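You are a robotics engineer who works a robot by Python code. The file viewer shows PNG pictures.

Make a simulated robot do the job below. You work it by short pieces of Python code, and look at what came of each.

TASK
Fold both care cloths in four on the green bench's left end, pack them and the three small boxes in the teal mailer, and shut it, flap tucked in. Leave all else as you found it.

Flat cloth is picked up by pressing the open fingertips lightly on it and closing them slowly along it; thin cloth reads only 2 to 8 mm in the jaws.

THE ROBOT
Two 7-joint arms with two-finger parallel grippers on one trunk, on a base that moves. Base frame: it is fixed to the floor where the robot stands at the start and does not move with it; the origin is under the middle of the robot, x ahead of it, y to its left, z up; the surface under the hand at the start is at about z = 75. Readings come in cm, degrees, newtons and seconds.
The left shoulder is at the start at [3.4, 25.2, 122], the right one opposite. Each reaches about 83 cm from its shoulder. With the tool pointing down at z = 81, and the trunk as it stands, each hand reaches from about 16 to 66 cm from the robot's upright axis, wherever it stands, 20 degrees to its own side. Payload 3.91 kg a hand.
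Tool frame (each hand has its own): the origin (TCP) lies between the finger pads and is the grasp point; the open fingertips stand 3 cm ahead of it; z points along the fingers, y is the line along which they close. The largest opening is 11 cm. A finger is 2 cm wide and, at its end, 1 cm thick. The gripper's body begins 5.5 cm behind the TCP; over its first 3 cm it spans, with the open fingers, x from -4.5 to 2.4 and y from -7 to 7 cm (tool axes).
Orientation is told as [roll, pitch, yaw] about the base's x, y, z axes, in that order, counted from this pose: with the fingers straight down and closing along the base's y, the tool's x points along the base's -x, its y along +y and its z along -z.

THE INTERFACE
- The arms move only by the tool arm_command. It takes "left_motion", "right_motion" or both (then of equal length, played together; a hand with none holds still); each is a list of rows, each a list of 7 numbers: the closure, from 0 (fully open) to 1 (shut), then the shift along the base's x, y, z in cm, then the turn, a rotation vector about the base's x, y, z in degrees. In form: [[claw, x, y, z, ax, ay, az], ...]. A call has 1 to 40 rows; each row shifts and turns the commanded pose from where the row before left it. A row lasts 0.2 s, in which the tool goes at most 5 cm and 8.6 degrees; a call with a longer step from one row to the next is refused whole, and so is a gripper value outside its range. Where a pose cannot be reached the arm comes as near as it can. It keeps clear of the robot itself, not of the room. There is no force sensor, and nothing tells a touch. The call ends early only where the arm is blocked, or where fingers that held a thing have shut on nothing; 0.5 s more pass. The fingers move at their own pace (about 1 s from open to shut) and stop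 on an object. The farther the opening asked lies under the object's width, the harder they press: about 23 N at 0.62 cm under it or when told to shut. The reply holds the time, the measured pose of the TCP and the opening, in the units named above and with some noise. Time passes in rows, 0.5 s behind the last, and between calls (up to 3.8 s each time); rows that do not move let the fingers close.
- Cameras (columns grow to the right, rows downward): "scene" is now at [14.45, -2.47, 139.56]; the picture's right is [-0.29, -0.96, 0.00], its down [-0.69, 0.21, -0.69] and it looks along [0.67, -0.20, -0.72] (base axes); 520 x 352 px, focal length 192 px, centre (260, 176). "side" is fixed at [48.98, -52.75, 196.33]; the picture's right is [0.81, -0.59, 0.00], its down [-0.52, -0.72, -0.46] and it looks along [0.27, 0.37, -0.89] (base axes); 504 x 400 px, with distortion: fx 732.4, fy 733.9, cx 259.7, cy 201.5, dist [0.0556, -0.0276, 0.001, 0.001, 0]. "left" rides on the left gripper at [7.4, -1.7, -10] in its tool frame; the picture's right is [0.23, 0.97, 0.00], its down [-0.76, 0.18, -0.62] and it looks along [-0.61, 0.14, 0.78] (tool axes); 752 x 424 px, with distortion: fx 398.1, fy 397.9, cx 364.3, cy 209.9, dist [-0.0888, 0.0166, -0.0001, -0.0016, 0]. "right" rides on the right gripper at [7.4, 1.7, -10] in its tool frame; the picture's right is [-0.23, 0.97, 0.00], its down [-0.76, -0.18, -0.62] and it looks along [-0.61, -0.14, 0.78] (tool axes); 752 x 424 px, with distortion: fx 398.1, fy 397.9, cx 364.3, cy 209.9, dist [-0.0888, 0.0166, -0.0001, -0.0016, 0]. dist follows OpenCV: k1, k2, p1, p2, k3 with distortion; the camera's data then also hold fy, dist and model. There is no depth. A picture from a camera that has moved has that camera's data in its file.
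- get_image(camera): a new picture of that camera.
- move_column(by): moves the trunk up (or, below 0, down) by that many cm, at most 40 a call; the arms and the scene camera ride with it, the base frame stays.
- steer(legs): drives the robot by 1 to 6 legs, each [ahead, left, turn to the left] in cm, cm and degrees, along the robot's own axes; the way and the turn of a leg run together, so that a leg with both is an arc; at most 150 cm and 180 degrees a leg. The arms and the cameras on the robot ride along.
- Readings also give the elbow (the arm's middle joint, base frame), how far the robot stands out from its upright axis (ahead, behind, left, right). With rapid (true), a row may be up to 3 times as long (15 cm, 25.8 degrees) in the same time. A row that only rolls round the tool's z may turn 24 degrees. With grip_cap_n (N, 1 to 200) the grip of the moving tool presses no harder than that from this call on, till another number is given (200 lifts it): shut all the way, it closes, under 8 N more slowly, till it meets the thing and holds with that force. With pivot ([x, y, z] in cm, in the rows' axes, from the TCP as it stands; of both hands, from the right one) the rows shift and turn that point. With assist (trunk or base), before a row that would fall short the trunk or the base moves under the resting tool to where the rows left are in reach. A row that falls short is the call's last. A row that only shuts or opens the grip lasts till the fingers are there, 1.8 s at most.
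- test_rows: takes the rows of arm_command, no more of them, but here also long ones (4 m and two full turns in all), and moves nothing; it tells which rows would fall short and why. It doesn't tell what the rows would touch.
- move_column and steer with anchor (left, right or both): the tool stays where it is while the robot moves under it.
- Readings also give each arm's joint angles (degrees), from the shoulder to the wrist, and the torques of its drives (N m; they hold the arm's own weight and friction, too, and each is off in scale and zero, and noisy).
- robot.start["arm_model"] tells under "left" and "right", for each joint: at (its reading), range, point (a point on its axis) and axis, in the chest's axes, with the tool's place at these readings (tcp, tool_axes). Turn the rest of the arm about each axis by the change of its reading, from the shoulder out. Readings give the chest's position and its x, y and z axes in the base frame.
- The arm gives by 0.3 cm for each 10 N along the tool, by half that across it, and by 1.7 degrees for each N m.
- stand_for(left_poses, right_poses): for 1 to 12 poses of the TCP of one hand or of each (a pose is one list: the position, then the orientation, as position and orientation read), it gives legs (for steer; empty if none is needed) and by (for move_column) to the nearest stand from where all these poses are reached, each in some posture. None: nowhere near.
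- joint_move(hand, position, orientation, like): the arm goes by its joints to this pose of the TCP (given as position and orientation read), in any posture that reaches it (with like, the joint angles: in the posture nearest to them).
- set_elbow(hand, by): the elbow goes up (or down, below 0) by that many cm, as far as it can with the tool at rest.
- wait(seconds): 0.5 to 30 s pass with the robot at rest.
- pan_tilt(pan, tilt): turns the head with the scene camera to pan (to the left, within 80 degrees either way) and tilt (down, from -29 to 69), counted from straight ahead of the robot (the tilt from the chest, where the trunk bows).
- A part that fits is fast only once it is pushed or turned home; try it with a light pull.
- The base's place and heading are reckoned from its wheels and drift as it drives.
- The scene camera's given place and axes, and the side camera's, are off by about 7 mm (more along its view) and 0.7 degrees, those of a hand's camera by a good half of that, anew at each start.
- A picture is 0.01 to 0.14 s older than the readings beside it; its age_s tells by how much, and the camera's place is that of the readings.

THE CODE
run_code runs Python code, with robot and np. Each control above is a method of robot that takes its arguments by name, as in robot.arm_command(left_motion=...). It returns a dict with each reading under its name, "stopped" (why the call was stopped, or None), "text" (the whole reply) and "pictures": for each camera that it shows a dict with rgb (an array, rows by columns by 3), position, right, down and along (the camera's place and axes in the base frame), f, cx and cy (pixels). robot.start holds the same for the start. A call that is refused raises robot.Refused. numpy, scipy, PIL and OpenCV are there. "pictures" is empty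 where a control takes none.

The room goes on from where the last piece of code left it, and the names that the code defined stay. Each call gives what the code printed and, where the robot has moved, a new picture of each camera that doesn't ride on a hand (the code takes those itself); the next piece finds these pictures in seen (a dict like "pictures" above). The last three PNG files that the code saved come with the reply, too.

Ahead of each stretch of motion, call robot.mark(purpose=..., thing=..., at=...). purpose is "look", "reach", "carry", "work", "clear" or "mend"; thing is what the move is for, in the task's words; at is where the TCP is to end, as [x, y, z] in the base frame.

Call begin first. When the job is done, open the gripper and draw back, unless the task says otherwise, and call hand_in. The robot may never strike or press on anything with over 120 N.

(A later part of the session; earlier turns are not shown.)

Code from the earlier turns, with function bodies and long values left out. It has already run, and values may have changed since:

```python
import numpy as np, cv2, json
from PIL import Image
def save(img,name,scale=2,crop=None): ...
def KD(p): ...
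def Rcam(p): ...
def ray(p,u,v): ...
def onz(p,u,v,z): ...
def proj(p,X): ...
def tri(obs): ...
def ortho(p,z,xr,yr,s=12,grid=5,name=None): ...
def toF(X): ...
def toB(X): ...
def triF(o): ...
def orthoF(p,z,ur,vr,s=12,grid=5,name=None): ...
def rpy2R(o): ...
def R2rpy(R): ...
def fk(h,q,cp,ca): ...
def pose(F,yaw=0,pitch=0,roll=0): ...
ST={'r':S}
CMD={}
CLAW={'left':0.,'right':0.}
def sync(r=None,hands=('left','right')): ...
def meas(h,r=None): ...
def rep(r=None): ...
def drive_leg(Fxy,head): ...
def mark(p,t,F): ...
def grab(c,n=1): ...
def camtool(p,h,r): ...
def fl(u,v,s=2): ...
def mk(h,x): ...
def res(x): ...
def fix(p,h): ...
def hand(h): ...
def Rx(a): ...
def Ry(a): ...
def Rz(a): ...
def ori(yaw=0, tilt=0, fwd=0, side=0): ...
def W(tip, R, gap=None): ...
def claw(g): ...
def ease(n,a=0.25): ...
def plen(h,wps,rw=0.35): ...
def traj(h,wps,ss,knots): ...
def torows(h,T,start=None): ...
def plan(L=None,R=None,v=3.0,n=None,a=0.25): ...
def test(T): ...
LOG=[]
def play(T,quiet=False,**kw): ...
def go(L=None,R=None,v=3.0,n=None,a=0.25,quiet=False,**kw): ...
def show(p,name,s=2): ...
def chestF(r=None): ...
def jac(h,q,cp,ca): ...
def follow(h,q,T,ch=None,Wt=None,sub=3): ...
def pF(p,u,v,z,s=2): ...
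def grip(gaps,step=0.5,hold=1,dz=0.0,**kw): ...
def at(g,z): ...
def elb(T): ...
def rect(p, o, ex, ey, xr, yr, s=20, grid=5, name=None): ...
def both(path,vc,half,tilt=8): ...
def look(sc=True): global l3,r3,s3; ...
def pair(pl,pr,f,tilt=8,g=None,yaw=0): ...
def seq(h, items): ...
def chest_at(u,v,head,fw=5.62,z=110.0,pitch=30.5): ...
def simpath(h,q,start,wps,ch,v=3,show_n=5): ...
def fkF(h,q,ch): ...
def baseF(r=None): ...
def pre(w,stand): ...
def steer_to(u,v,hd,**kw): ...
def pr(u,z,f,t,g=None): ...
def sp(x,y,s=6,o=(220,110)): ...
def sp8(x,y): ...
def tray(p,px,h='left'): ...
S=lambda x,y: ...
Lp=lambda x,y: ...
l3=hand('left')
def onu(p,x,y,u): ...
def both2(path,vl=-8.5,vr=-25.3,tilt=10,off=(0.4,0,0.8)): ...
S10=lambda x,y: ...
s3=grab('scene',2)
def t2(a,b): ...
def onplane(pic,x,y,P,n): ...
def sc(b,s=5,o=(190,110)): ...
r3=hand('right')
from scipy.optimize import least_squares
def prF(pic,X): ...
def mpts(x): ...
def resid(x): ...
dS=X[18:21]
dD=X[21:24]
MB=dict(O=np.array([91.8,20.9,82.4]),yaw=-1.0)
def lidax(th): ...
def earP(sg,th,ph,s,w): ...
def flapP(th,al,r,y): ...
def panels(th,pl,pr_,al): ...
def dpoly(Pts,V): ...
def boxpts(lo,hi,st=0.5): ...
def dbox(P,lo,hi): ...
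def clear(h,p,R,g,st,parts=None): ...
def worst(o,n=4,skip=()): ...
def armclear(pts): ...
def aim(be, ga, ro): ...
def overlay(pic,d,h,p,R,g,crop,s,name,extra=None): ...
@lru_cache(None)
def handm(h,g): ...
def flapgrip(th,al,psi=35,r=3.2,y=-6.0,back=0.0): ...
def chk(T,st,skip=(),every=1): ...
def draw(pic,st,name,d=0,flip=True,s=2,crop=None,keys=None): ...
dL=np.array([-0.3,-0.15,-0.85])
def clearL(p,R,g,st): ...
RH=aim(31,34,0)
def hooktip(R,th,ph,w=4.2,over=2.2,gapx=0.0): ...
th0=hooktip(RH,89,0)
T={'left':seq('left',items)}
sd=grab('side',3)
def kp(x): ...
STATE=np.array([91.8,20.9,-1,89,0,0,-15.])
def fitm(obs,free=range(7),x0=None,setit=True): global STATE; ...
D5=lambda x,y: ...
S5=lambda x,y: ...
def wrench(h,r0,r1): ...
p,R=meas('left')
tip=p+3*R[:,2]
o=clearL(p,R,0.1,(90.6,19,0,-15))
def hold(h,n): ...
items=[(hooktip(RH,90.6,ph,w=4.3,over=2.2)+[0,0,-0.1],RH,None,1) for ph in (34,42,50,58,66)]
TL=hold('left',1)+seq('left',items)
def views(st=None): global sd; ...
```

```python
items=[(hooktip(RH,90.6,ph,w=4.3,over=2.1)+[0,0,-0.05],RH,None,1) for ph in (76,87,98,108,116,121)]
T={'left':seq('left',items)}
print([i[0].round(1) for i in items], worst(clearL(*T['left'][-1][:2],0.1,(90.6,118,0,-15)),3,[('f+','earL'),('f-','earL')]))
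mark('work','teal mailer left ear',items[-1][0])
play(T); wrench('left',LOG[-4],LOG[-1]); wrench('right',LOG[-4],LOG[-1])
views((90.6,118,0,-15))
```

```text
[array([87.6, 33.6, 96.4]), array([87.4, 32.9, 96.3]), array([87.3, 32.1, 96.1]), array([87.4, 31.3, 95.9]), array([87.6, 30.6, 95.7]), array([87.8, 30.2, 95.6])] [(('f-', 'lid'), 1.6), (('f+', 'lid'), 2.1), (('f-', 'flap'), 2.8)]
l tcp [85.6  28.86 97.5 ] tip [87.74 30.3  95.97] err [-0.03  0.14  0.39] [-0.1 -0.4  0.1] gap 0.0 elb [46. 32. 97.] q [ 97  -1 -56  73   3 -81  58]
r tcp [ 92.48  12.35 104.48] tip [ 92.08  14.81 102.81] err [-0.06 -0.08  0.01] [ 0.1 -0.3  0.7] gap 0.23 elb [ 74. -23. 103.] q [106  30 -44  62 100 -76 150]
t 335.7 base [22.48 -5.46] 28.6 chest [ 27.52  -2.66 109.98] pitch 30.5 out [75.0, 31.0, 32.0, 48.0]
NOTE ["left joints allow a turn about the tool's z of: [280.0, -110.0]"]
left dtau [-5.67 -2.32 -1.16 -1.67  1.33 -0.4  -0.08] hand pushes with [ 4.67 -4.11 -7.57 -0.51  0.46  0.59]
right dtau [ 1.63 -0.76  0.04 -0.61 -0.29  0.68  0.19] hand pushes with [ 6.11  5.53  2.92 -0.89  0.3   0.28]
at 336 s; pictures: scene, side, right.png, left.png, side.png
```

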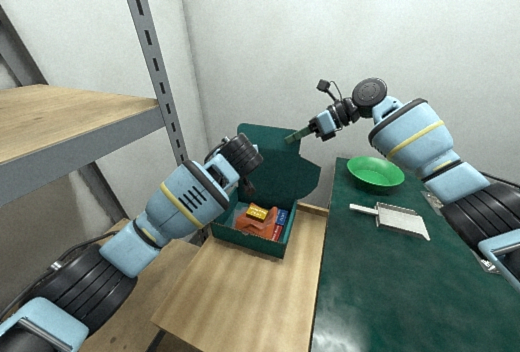

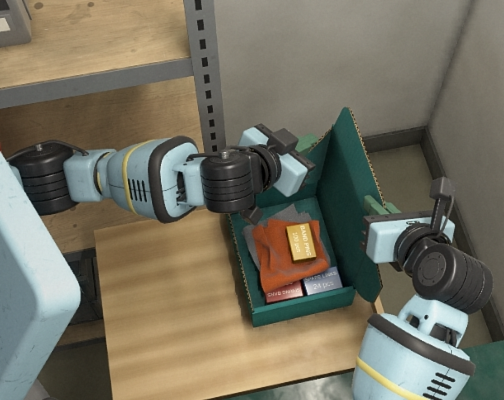

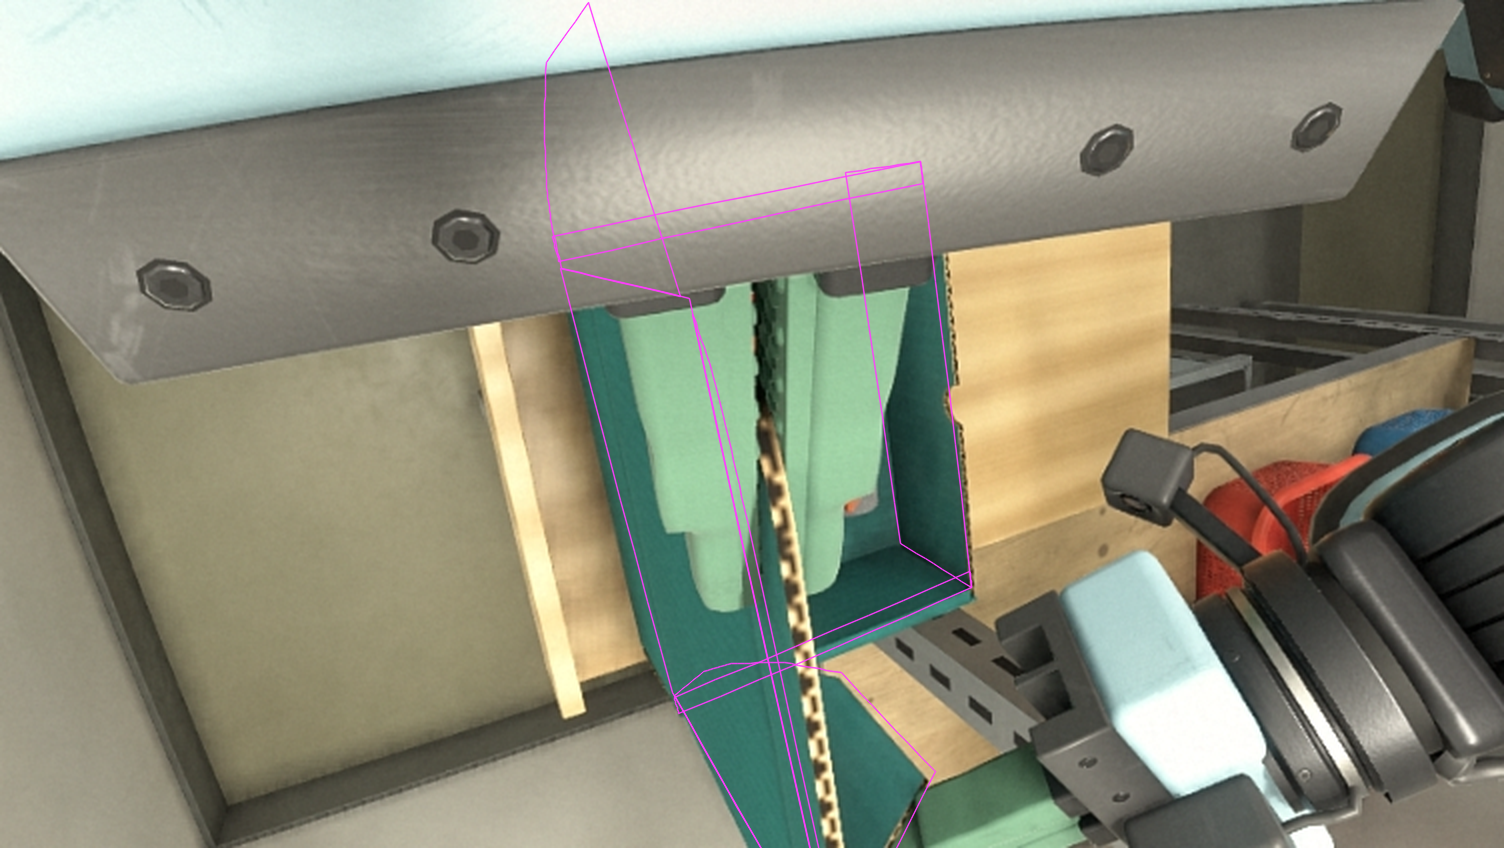

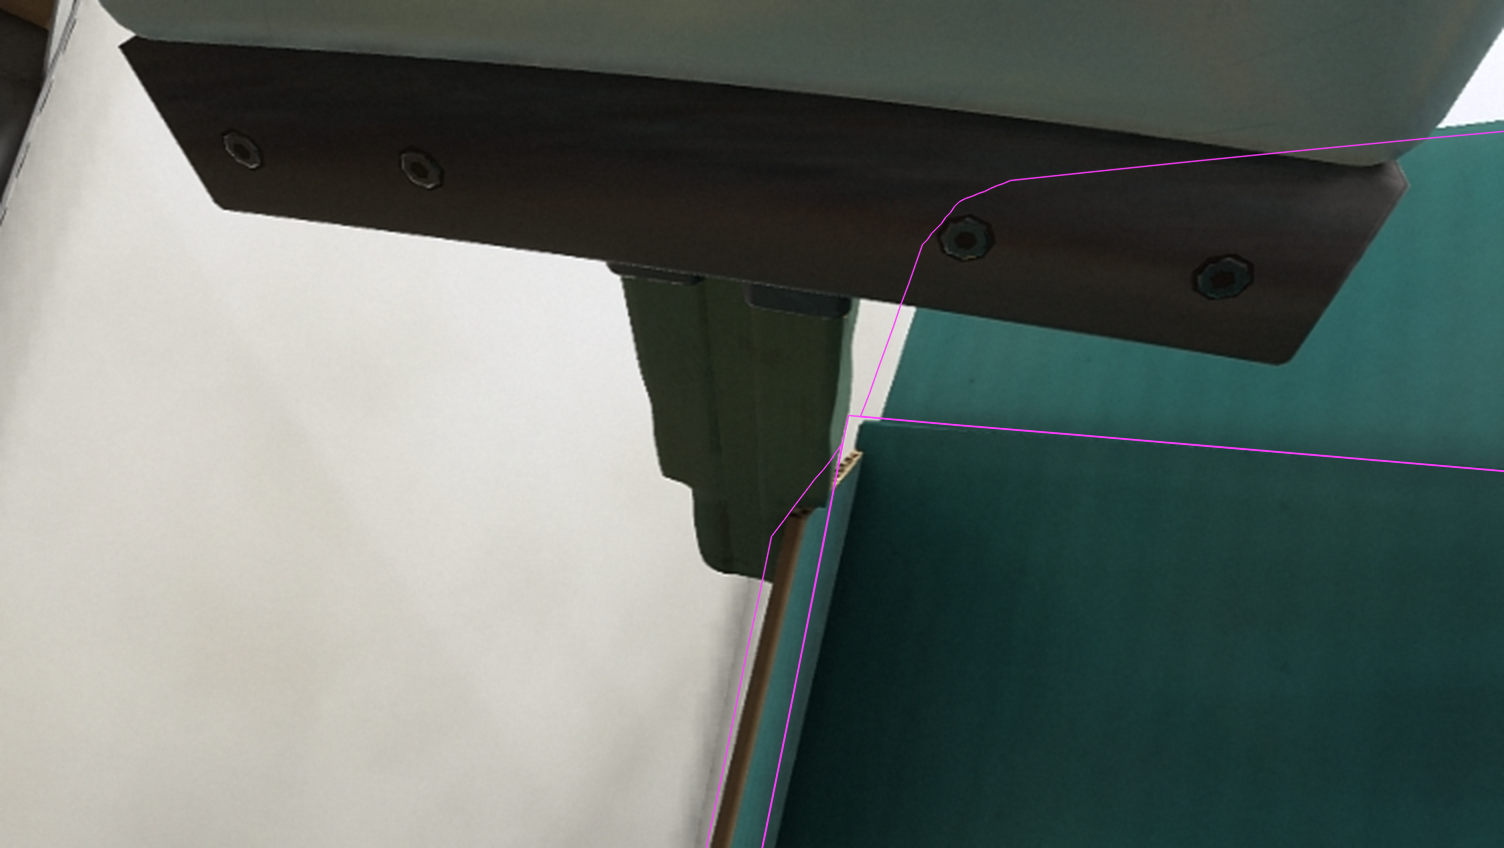

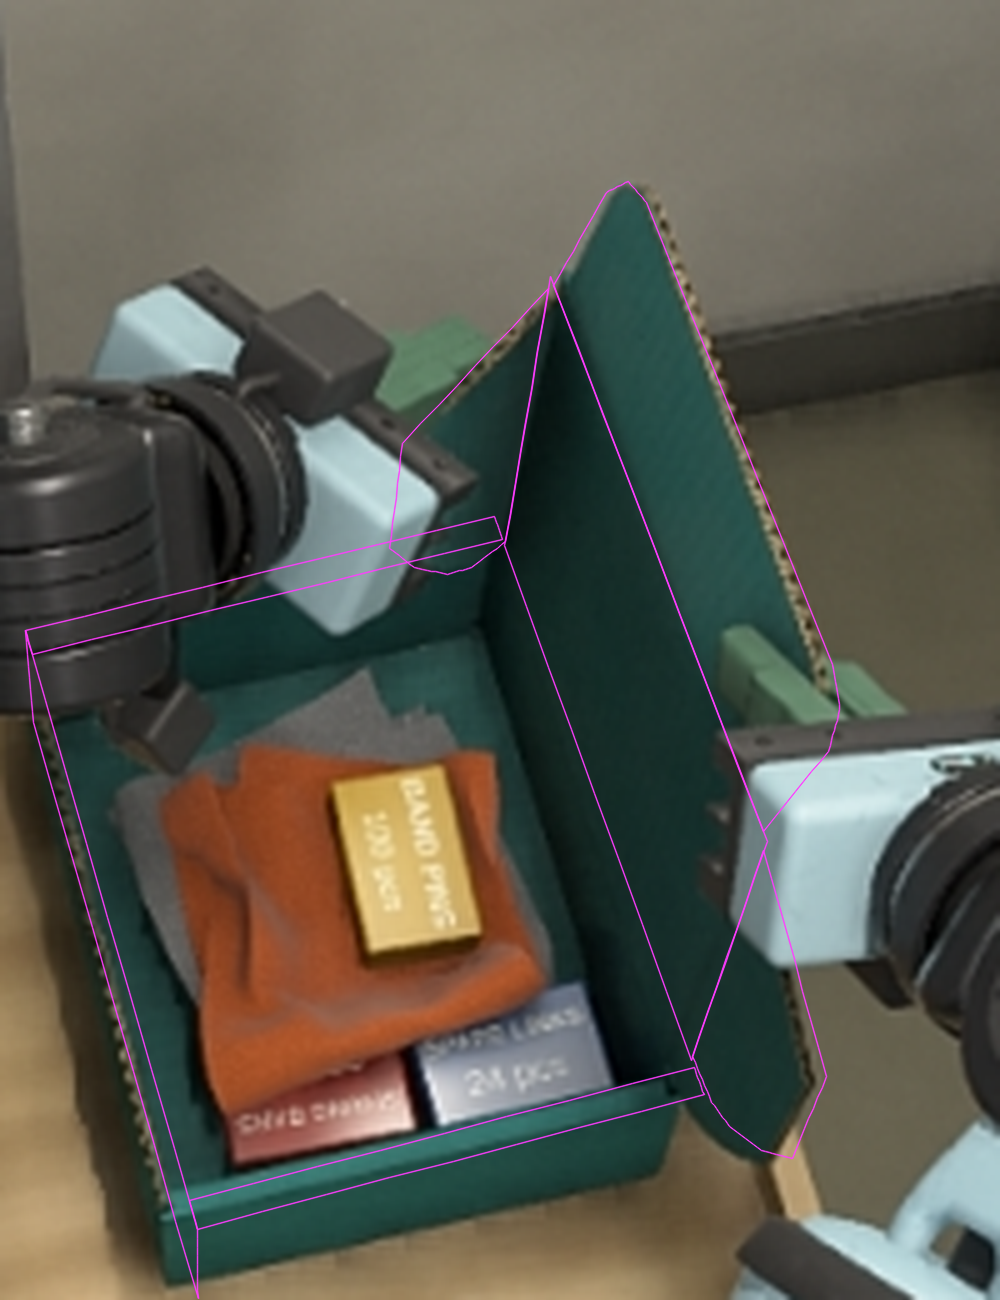

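```python
fitm([('d','FtR',D5(160,1216)),('d','BtR',D5(680,1110)),('d','EcL',D5(562,290)),('d','EtR',D5(812,1085)),('d','EkR',D5(770,1165)),('l','EtL',(796,518)),('l','EcL',(858,453)),('l','LtL',(862,423)),('r','FtL',(975,598)),('r','EtL',(926,783)),('r','EkL',(833,680))],[0,1,2,3,4])
th=STATE[3]
items=[(hooktip(RH,th,ph,w=4.3,over=2.0,gapx=0.1),RH,None,1) for ph in (110,98,86,76,70)]
mark('work','teal mailer left ear',items[-1][0])
play({'left':seq('left',items)})
views((th,85,0,-15))
```

```text
u,v,yaw,lid,earL,earR,flap [ 90.6  20.5   0.7  93.  119.3   0.  -15. ] rms 0.91
l tcp [86.19 32.61 98.42] tip [88.33 34.04 96.87] err [-0.01  0.01  0.03] [-0.1 -0.1 -0.2] gap 0.0 elb [45. 34. 98.] q [ 98   1 -54  70   5 -78  54]
r tcp [ 92.6   12.45 104.48] tip [ 92.24  14.91 102.81] err [0.06 0.02 0.01] [ 0.  -0.4 -0.1] gap 0.23 elb [ 74. -23. 103.] q [105  30 -44  63  99 -76 151]
t 337.0 base [22.48 -5.46] 28.6 chest [ 27.6   -2.62 109.99] pitch 30.5 out [77.0, 30.0, 32.0, 48.0]
NOTE ["left joints allow a turn about the tool's z of: [270.0, -130.0]"]
at 337 s; pictures: scene, side, right.png, left.png, side.png
```

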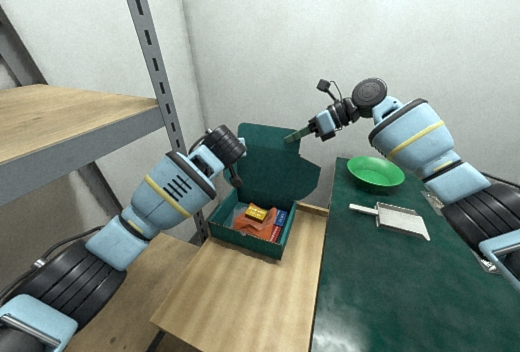

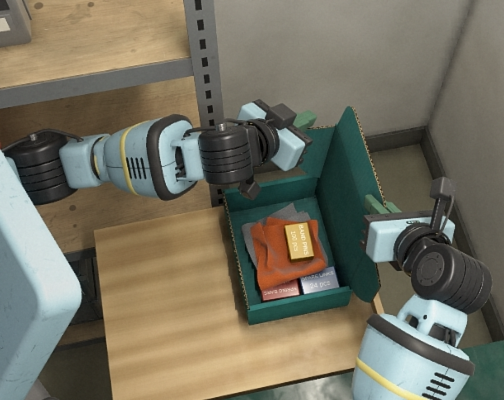

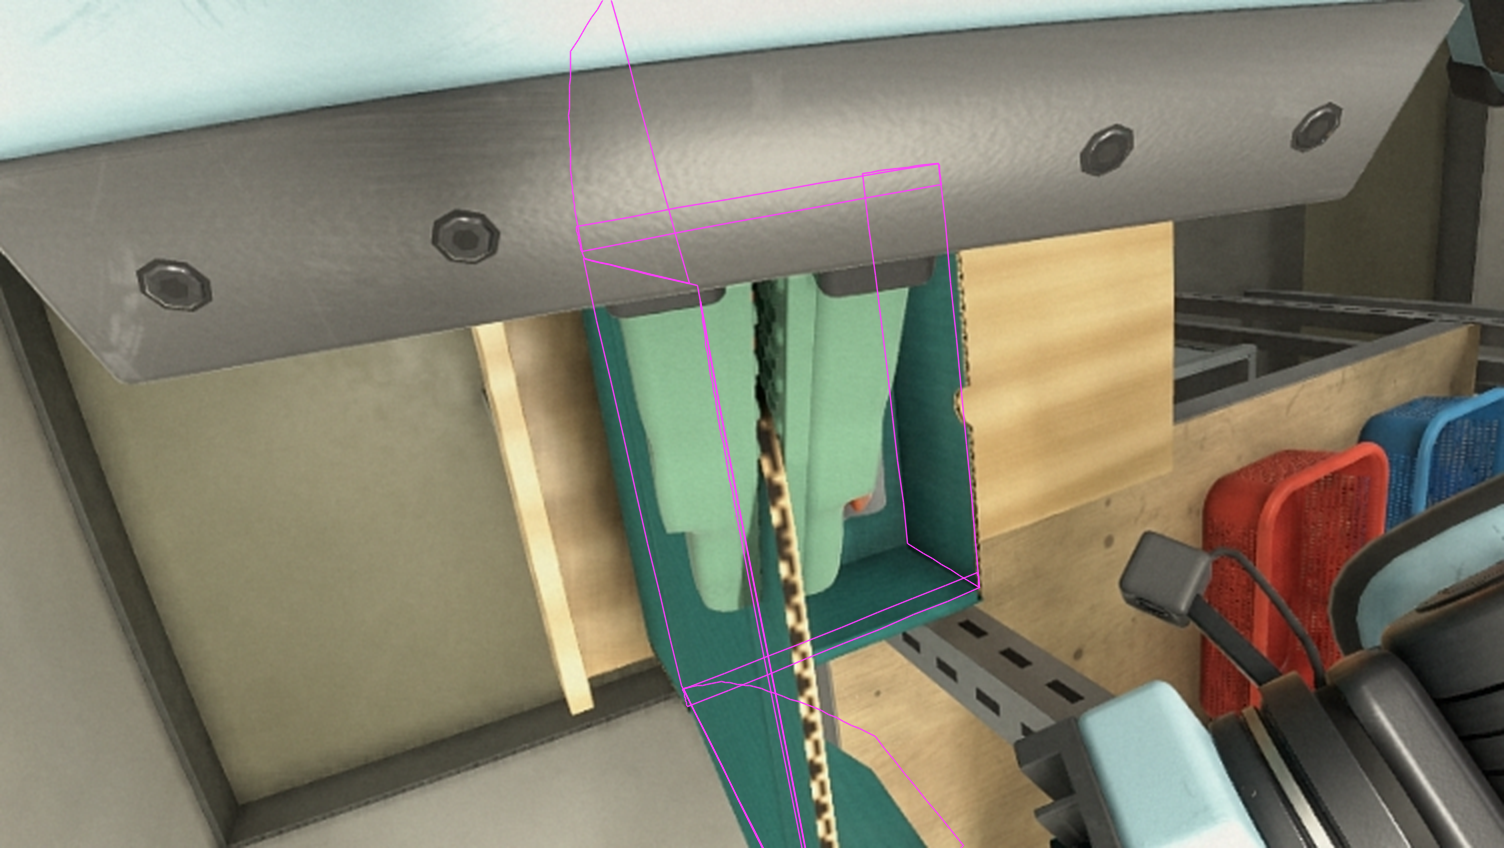

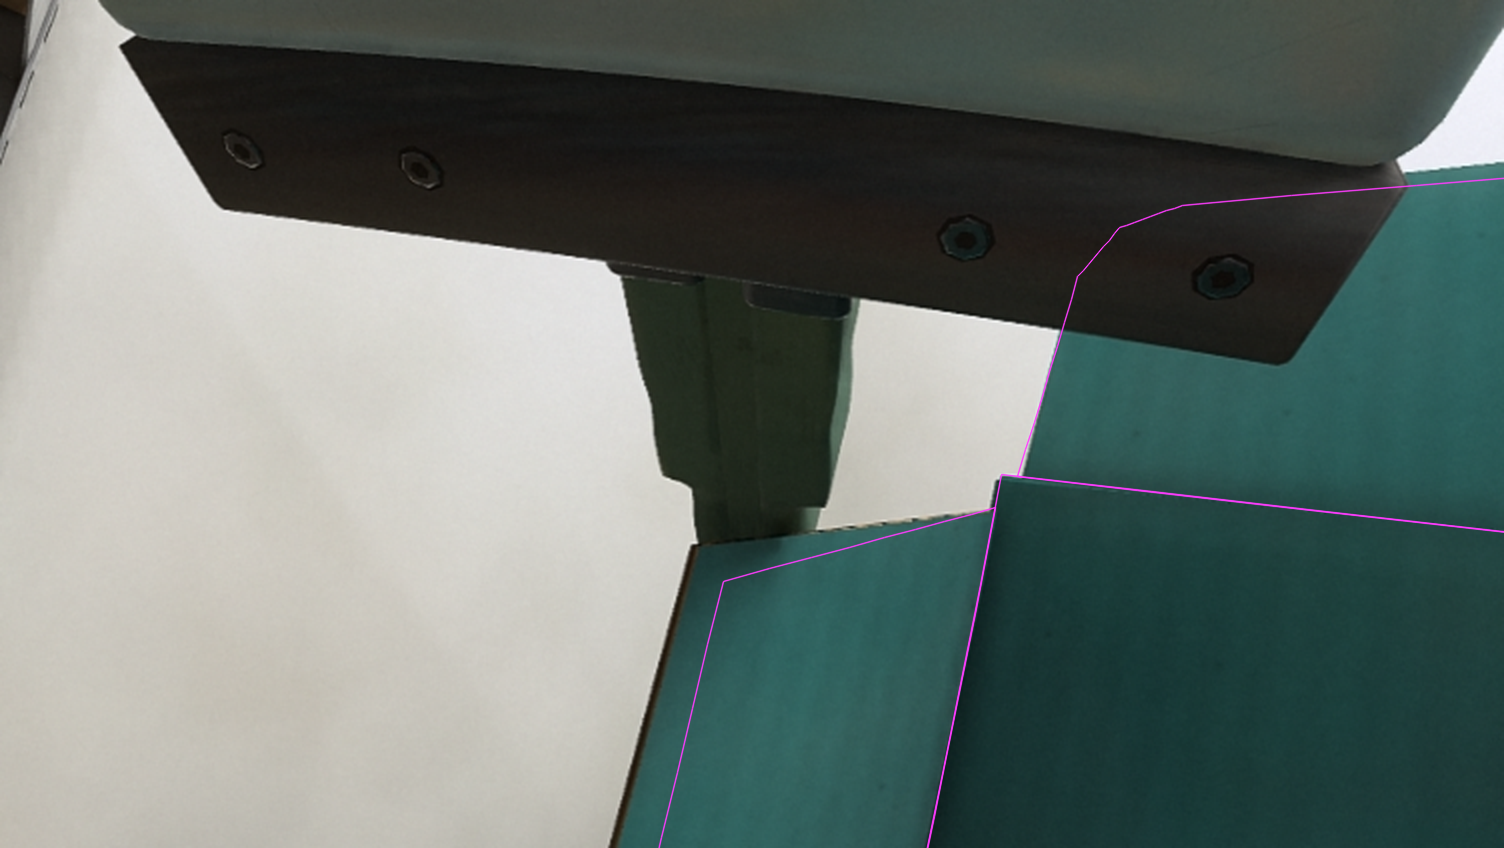

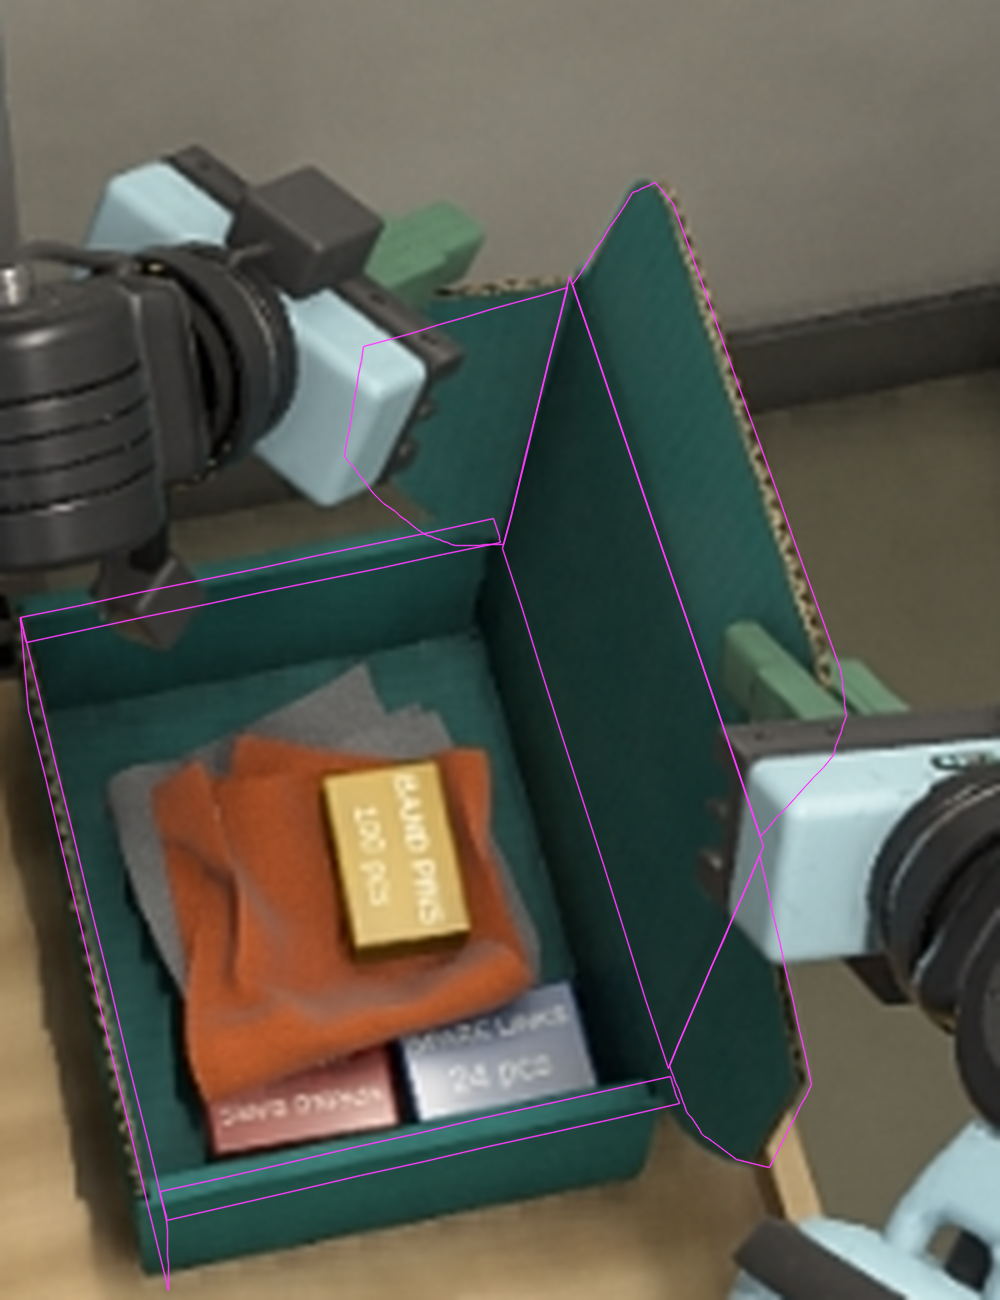

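```python
fitm([('d','FtR',D5(143,1208)),('d','FtL',D5(18,602)),('d','BtR',D5(655,1118)),('d','EcL',D5(572,283)),('d','EtR',D5(803,1085)),('l','EtL',(694,546)),('l','EcL',(992,509)),('l','LtL',(998,480)),('r','FtL',(981,598)),('r','EkL',(872,767))],[0,1,2,3,4])
th=STATE[3]
items=[(hooktip(RH,th,ph,w=w,over=2.0)+[0,0,-0.15],RH,None,1) for ph,w in ((82,4.4),(96,4.6),(110,4.8),(123,5),(134,5),(143,5),(149,5))]
T={'left':seq('left',items)}
print([i[0].round(1) for i in items], worst(clearL(*T['left'][-1][:2],0.1,(th,146,0,-15)),3,[('f+','earL'),('f-','earL')])); test(T)
mark('work','teal mailer left ear',items[-1][0])
play(T); wrench('left',LOG[-2],LOG[-1]); wrench('right',LOG[-2],LOG[-1])
views((th,145,0,-15))
```

```text
u,v,yaw,lid,earL,earR,flap [ 90.2  20.6  -0.6  94.7  75.6   0.  -15. ] rms 1.14
[array([88.3, 33.4, 96.6]), array([87.8, 32.4, 96.4]), array([87.7, 31.2, 96. ]), array([87.9, 29.9, 95.6]), array([88.3, 29.1, 95.3]), array([88.7, 28.5, 95. ]), array([89.1, 28.2, 94.9])] [(('f-', 'lid'), 0.9), (('f+', 'lid'), 1.5), (('f-', 'flap'), 3.1)]
test 7 rows: every row is in reach
l tcp [86.94 26.89 96.44] tip [89.07 28.33 94.9 ] err [-0.05  0.14  0.04] [ 0.  -0.2  0.2] gap 0.0 elb [47. 30. 98.] q [ 98  -5 -57  67   1 -80  60]
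r tcp [ 92.65  12.35 104.48] tip [ 92.31  14.82 102.81] err [ 0.11 -0.08  0.01] [ 0.  -0.5 -0.4] gap 0.23 elb [ 74. -23. 103.] q [105  30 -44  63  99 -76 151]
t 338.9 base [22.49 -5.46] 28.6 chest [ 27.61  -2.65 109.94] pitch 30.5 out [75.0, 31.0, 31.0, 48.0]
NOTE ["left joints allow a turn about the tool's z of: [270.0, -100.0]"]
left dtau [-2.04 -2.85 -1.   -0.53  0.64  0.21  0.02] hand pushes with [ 7.2  -4.86 -3.18  0.06  0.48  0.83]
right dtau [ 0.36 -1.19 -0.6   0.69  0.15  0.02  0.05] hand pushes with [-1.52  1.93  0.56 -0.36 -0.12 -0.17]
at 339 s; pictures: scene, side, right.png, left.png, side.png
```

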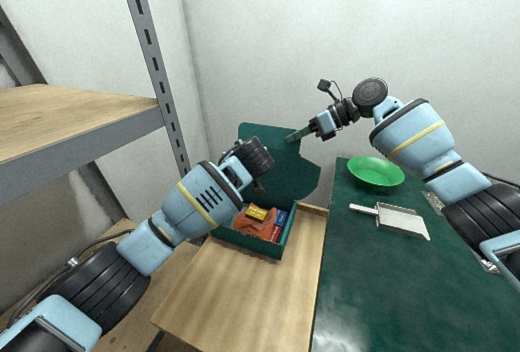

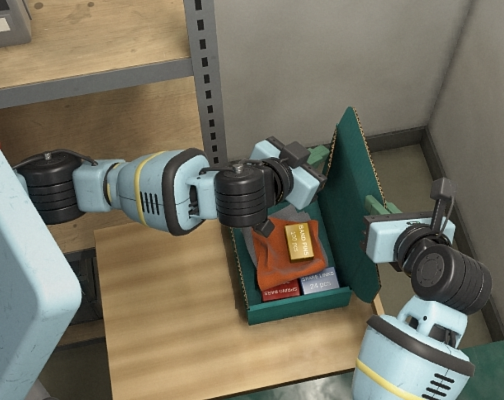

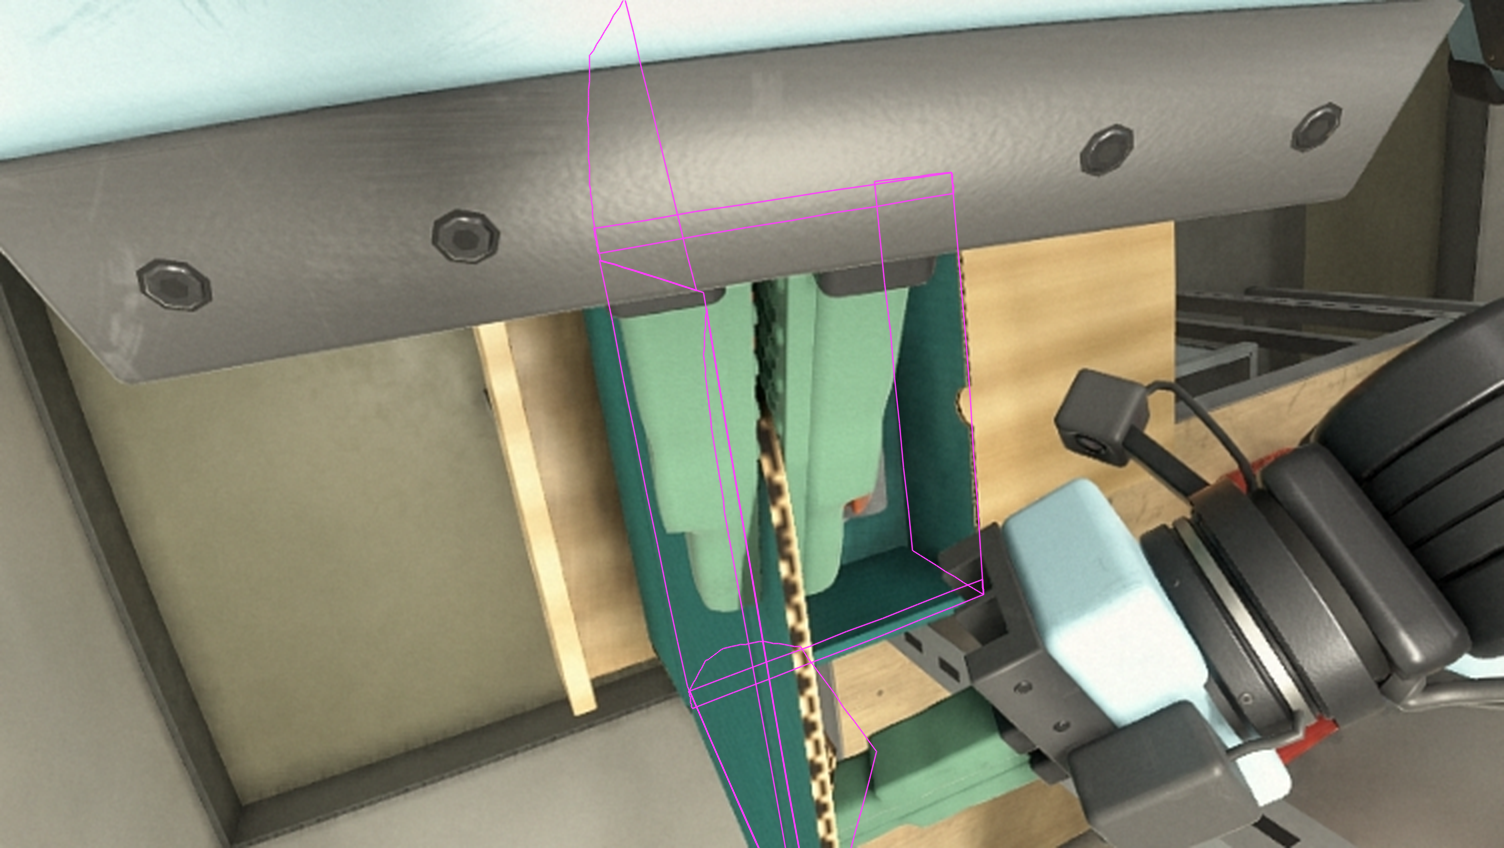

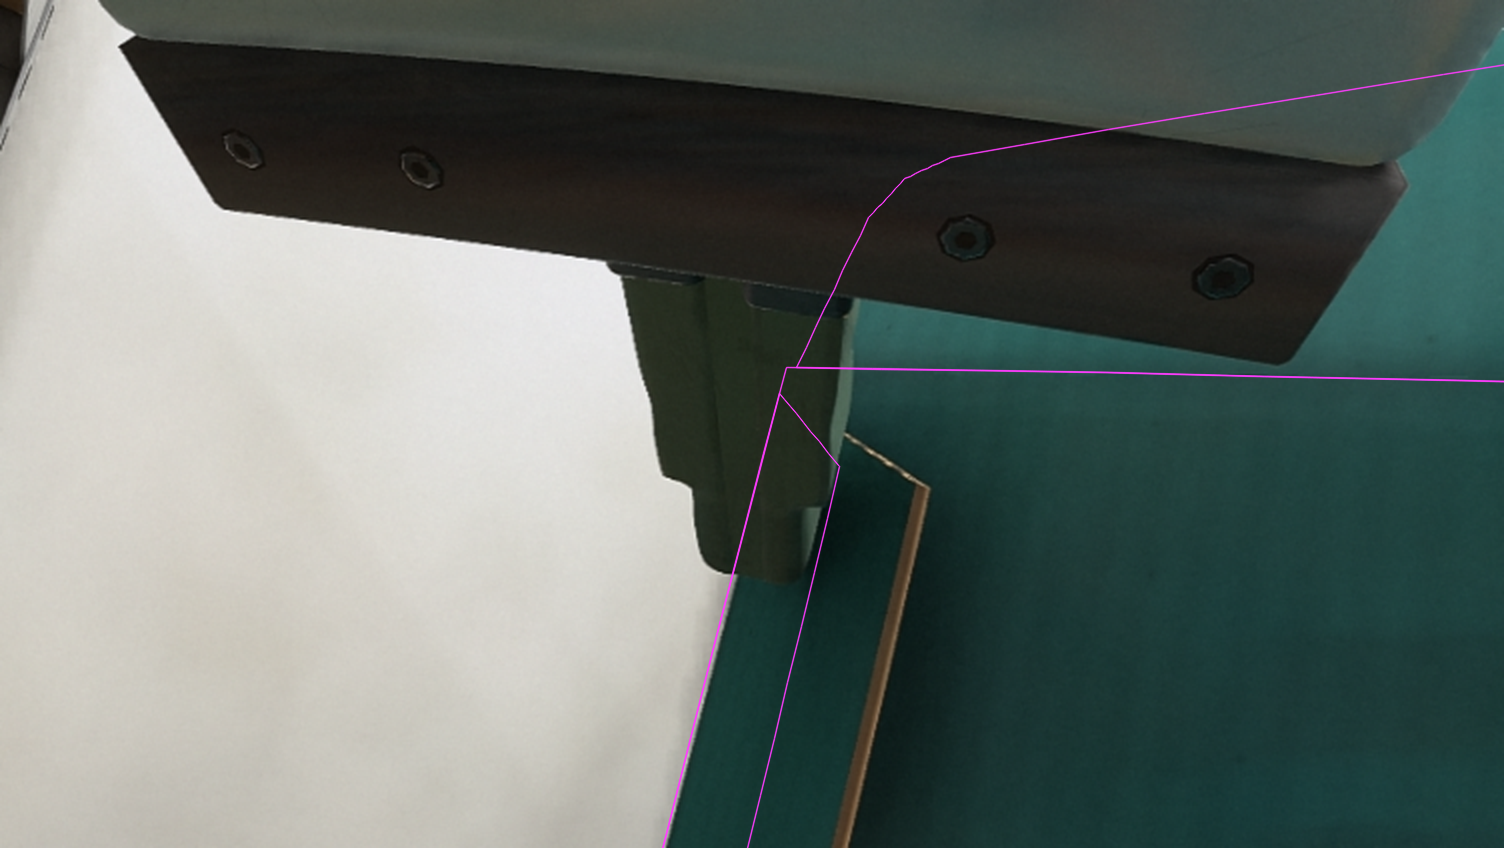

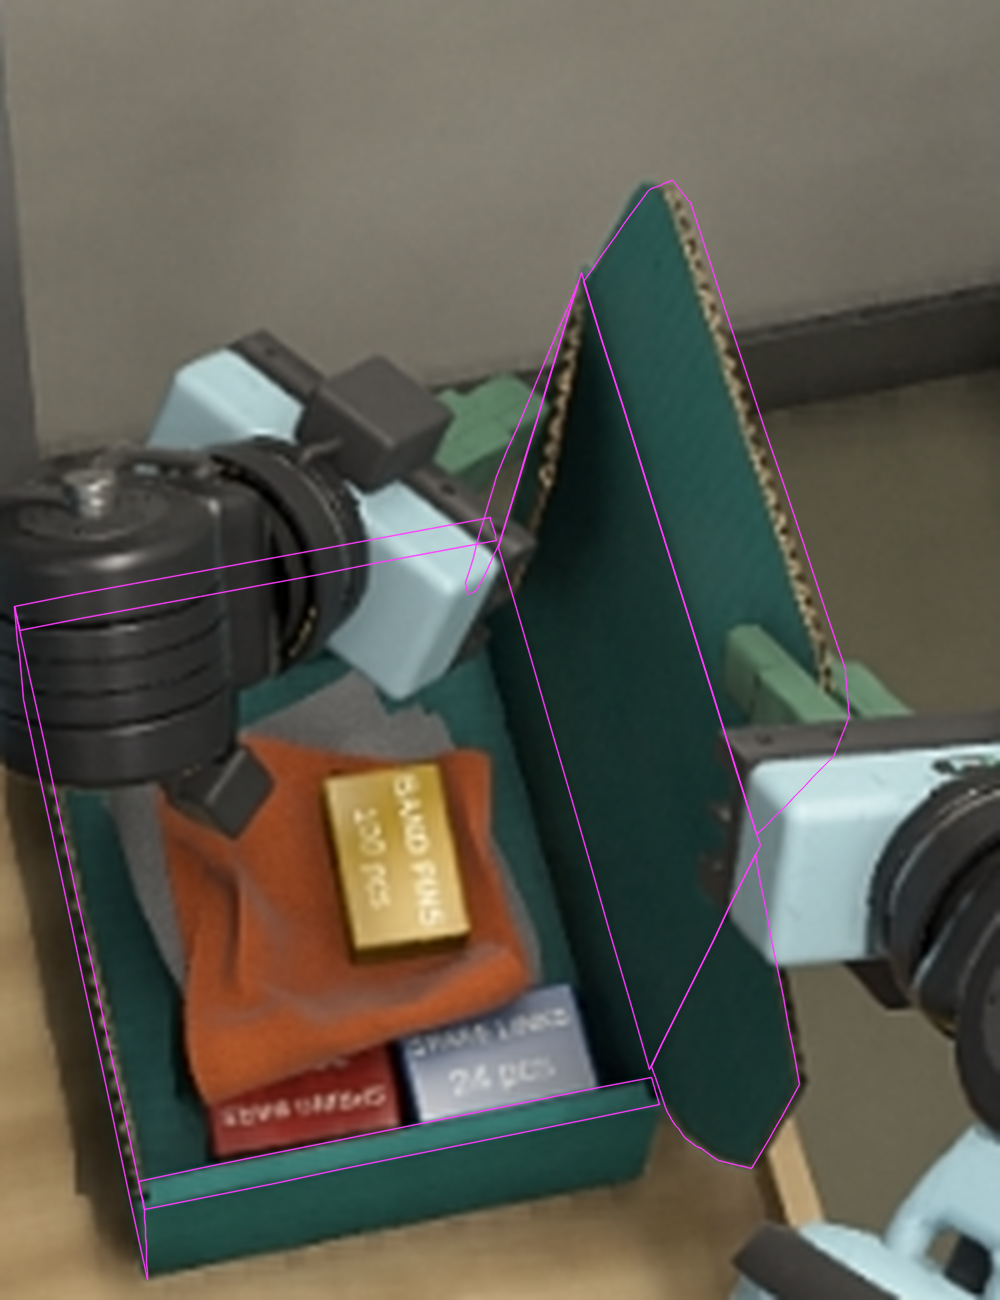

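```python
fitm([('d','FtR',D5(143,1208)),('d','BtR',D5(657,1118)),('d','EcL',D5(582,283)),('d','EtR',D5(803,1085)),('l','EtL',(924,487)),('r','EtL',(835,757))],[4])
th=STATE[3]
items=[(hooktip(RH,th,ph,w=w,over=ov,gapx=gx),RH,None,1) for ph,w,ov,gx in ((135,5,1.9,0),(120,5,1.8,0.1),(105,5,1.7,0.2),(92,5,1.4,0.4),(84,5.2,0.5,0.9))]
items+=[(items[-1][0]+[-3,-1,1],RH,None,1)]
print([i[0].round(1) for i in items])
T={'left':seq('left',items)}; print([worst(clearL(*t[:2],0.1,(th,100,0,-15)),1,[('f+','earL'),('f-','earL')]) for t in T['left']])
mark('clear','teal mailer left ear',items[-1][0])
play(T); views((th,100,0,-15))
```

```text
u,v,yaw,lid,earL,earR,flap [ 90.2  20.6  -0.6  94.7 158.7   0.  -15. ] rms 1.39
[array([88.3, 29. , 95.5]), array([87.6, 30.1, 95.9]), array([87.1, 31.6, 96.4]), array([87. , 32.7, 97. ]), array([86.3, 33.3, 97.9]), array([83.3, 32.3, 98.9])]
[[(('f-', 'lid'), 1.8)], [(('f-', 'lid'), 2.5)], [(('f-', 'lid'), 3.1)], [(('body', 'post'), 3.4)], [(('body', 'post'), 2.5)], [(('body', 'post'), 1.7)]]
l tcp [ 81.12  30.91 100.36] tip [83.26 32.34 98.82] err [-0.    0.03 -0.05] [-0.  -0.1 -0.3] gap 0.0 elb [44. 36. 97.] q [ 96   6 -54  87   6 -89  56]
r tcp [ 92.53  12.5  104.4 ] tip [ 92.17  14.98 102.74] err [-0.01  0.07 -0.07] [ 0.3 -0.3 -0.2] gap 0.23 elb [ 74. -23. 103.] q [105  30 -44  63  99 -75 151]
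t 340.6 base [22.48 -5.46] 28.6 chest [ 27.58  -2.63 109.99] pitch 30.5 out [74.0, 30.0, 33.0, 48.0]
NOTE ["left joints allow a turn about the tool's z of: [290.0, -120.0]"]
at 341 s; pictures: scene, side, right.png, left.png, side.png
```

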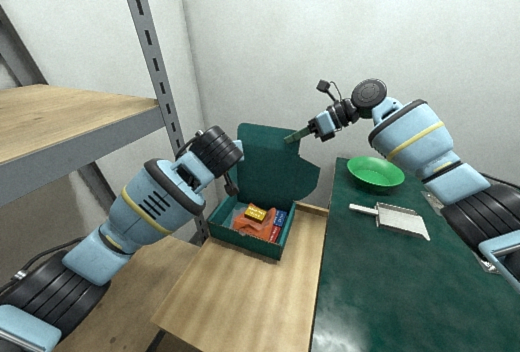

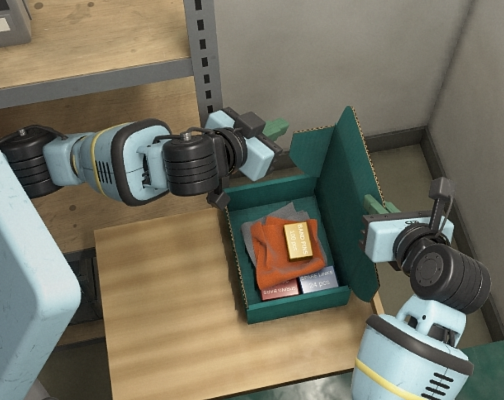

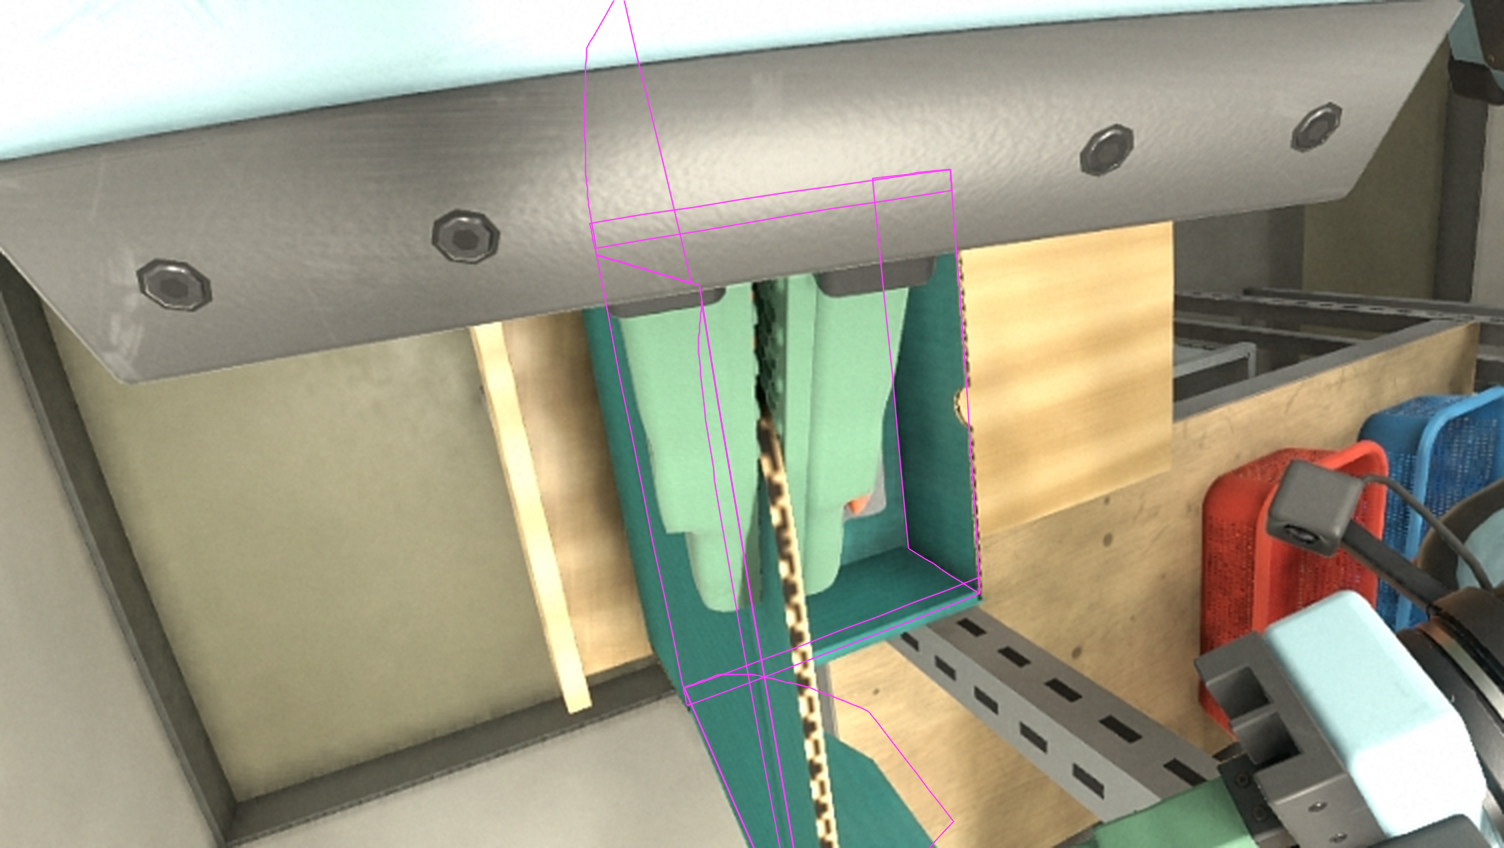

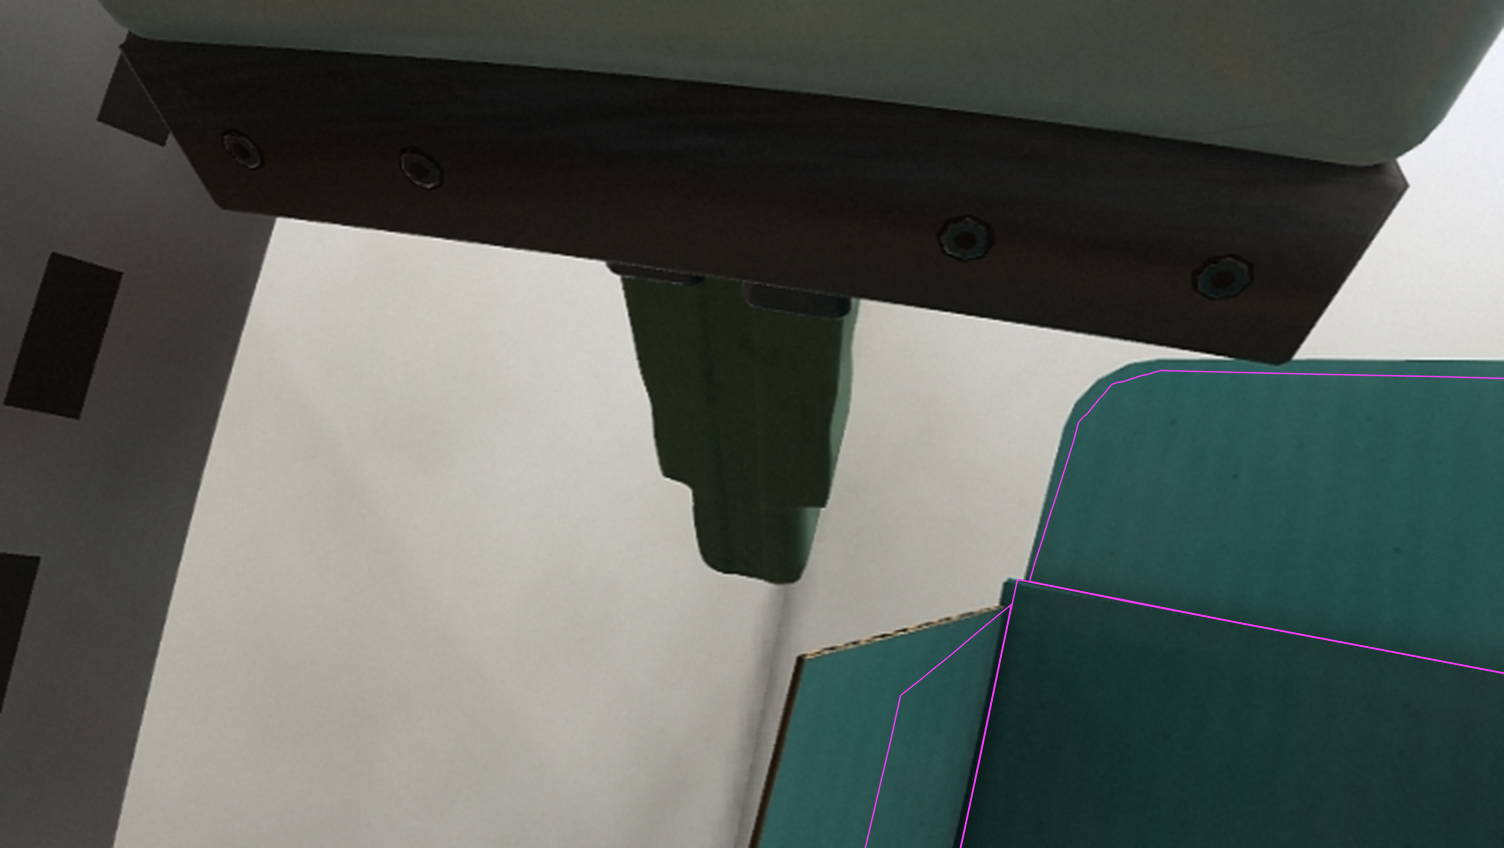

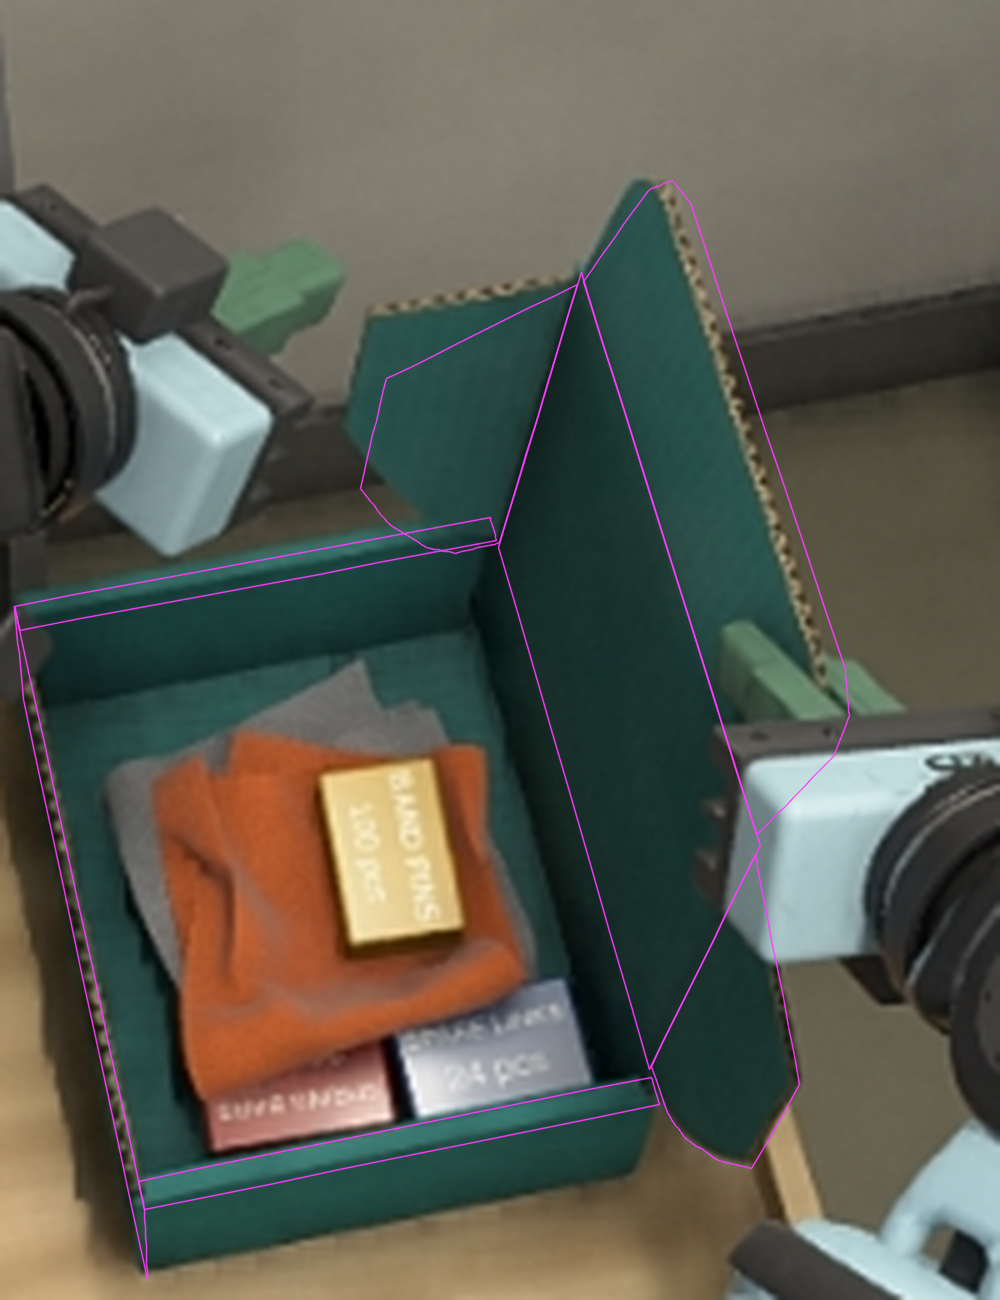

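```python
fitm([('d','FtR',D5(138,1203)),('d','FtL',D5(14,602)),('d','BtR',D5(652,1113)),('d','EcL',D5(572,280)),('d','EtR',D5(800,1085)),('d','EtL',D5(368,312)),('d','EkL',D5(345,425)),('l','EtL',(800,657)),('l','EcL',(1001,606)),('l','LtL',(1007,581)),('r','FtL',(981,598)),('r','EkL',(872,762))],[0,1,2,3,4])
sd=grab('side',10); save(sd['rgb'],'side.png',14,(280,150,345,200))
s8=grab('scene',10); save(s8['rgb'],'scene.png',12,(205,150,330,225))
save(np.array(Image.open('right.png')),'right.png',4,(620,600,920,848))
```

```text
u,v,yaw,lid,earL,earR,flap [ 90.1  20.7  -0.8  94.7  77.9   0.  -15. ] rms 0.85
at 341 s; pictures: side.png, scene.png, right.png
```

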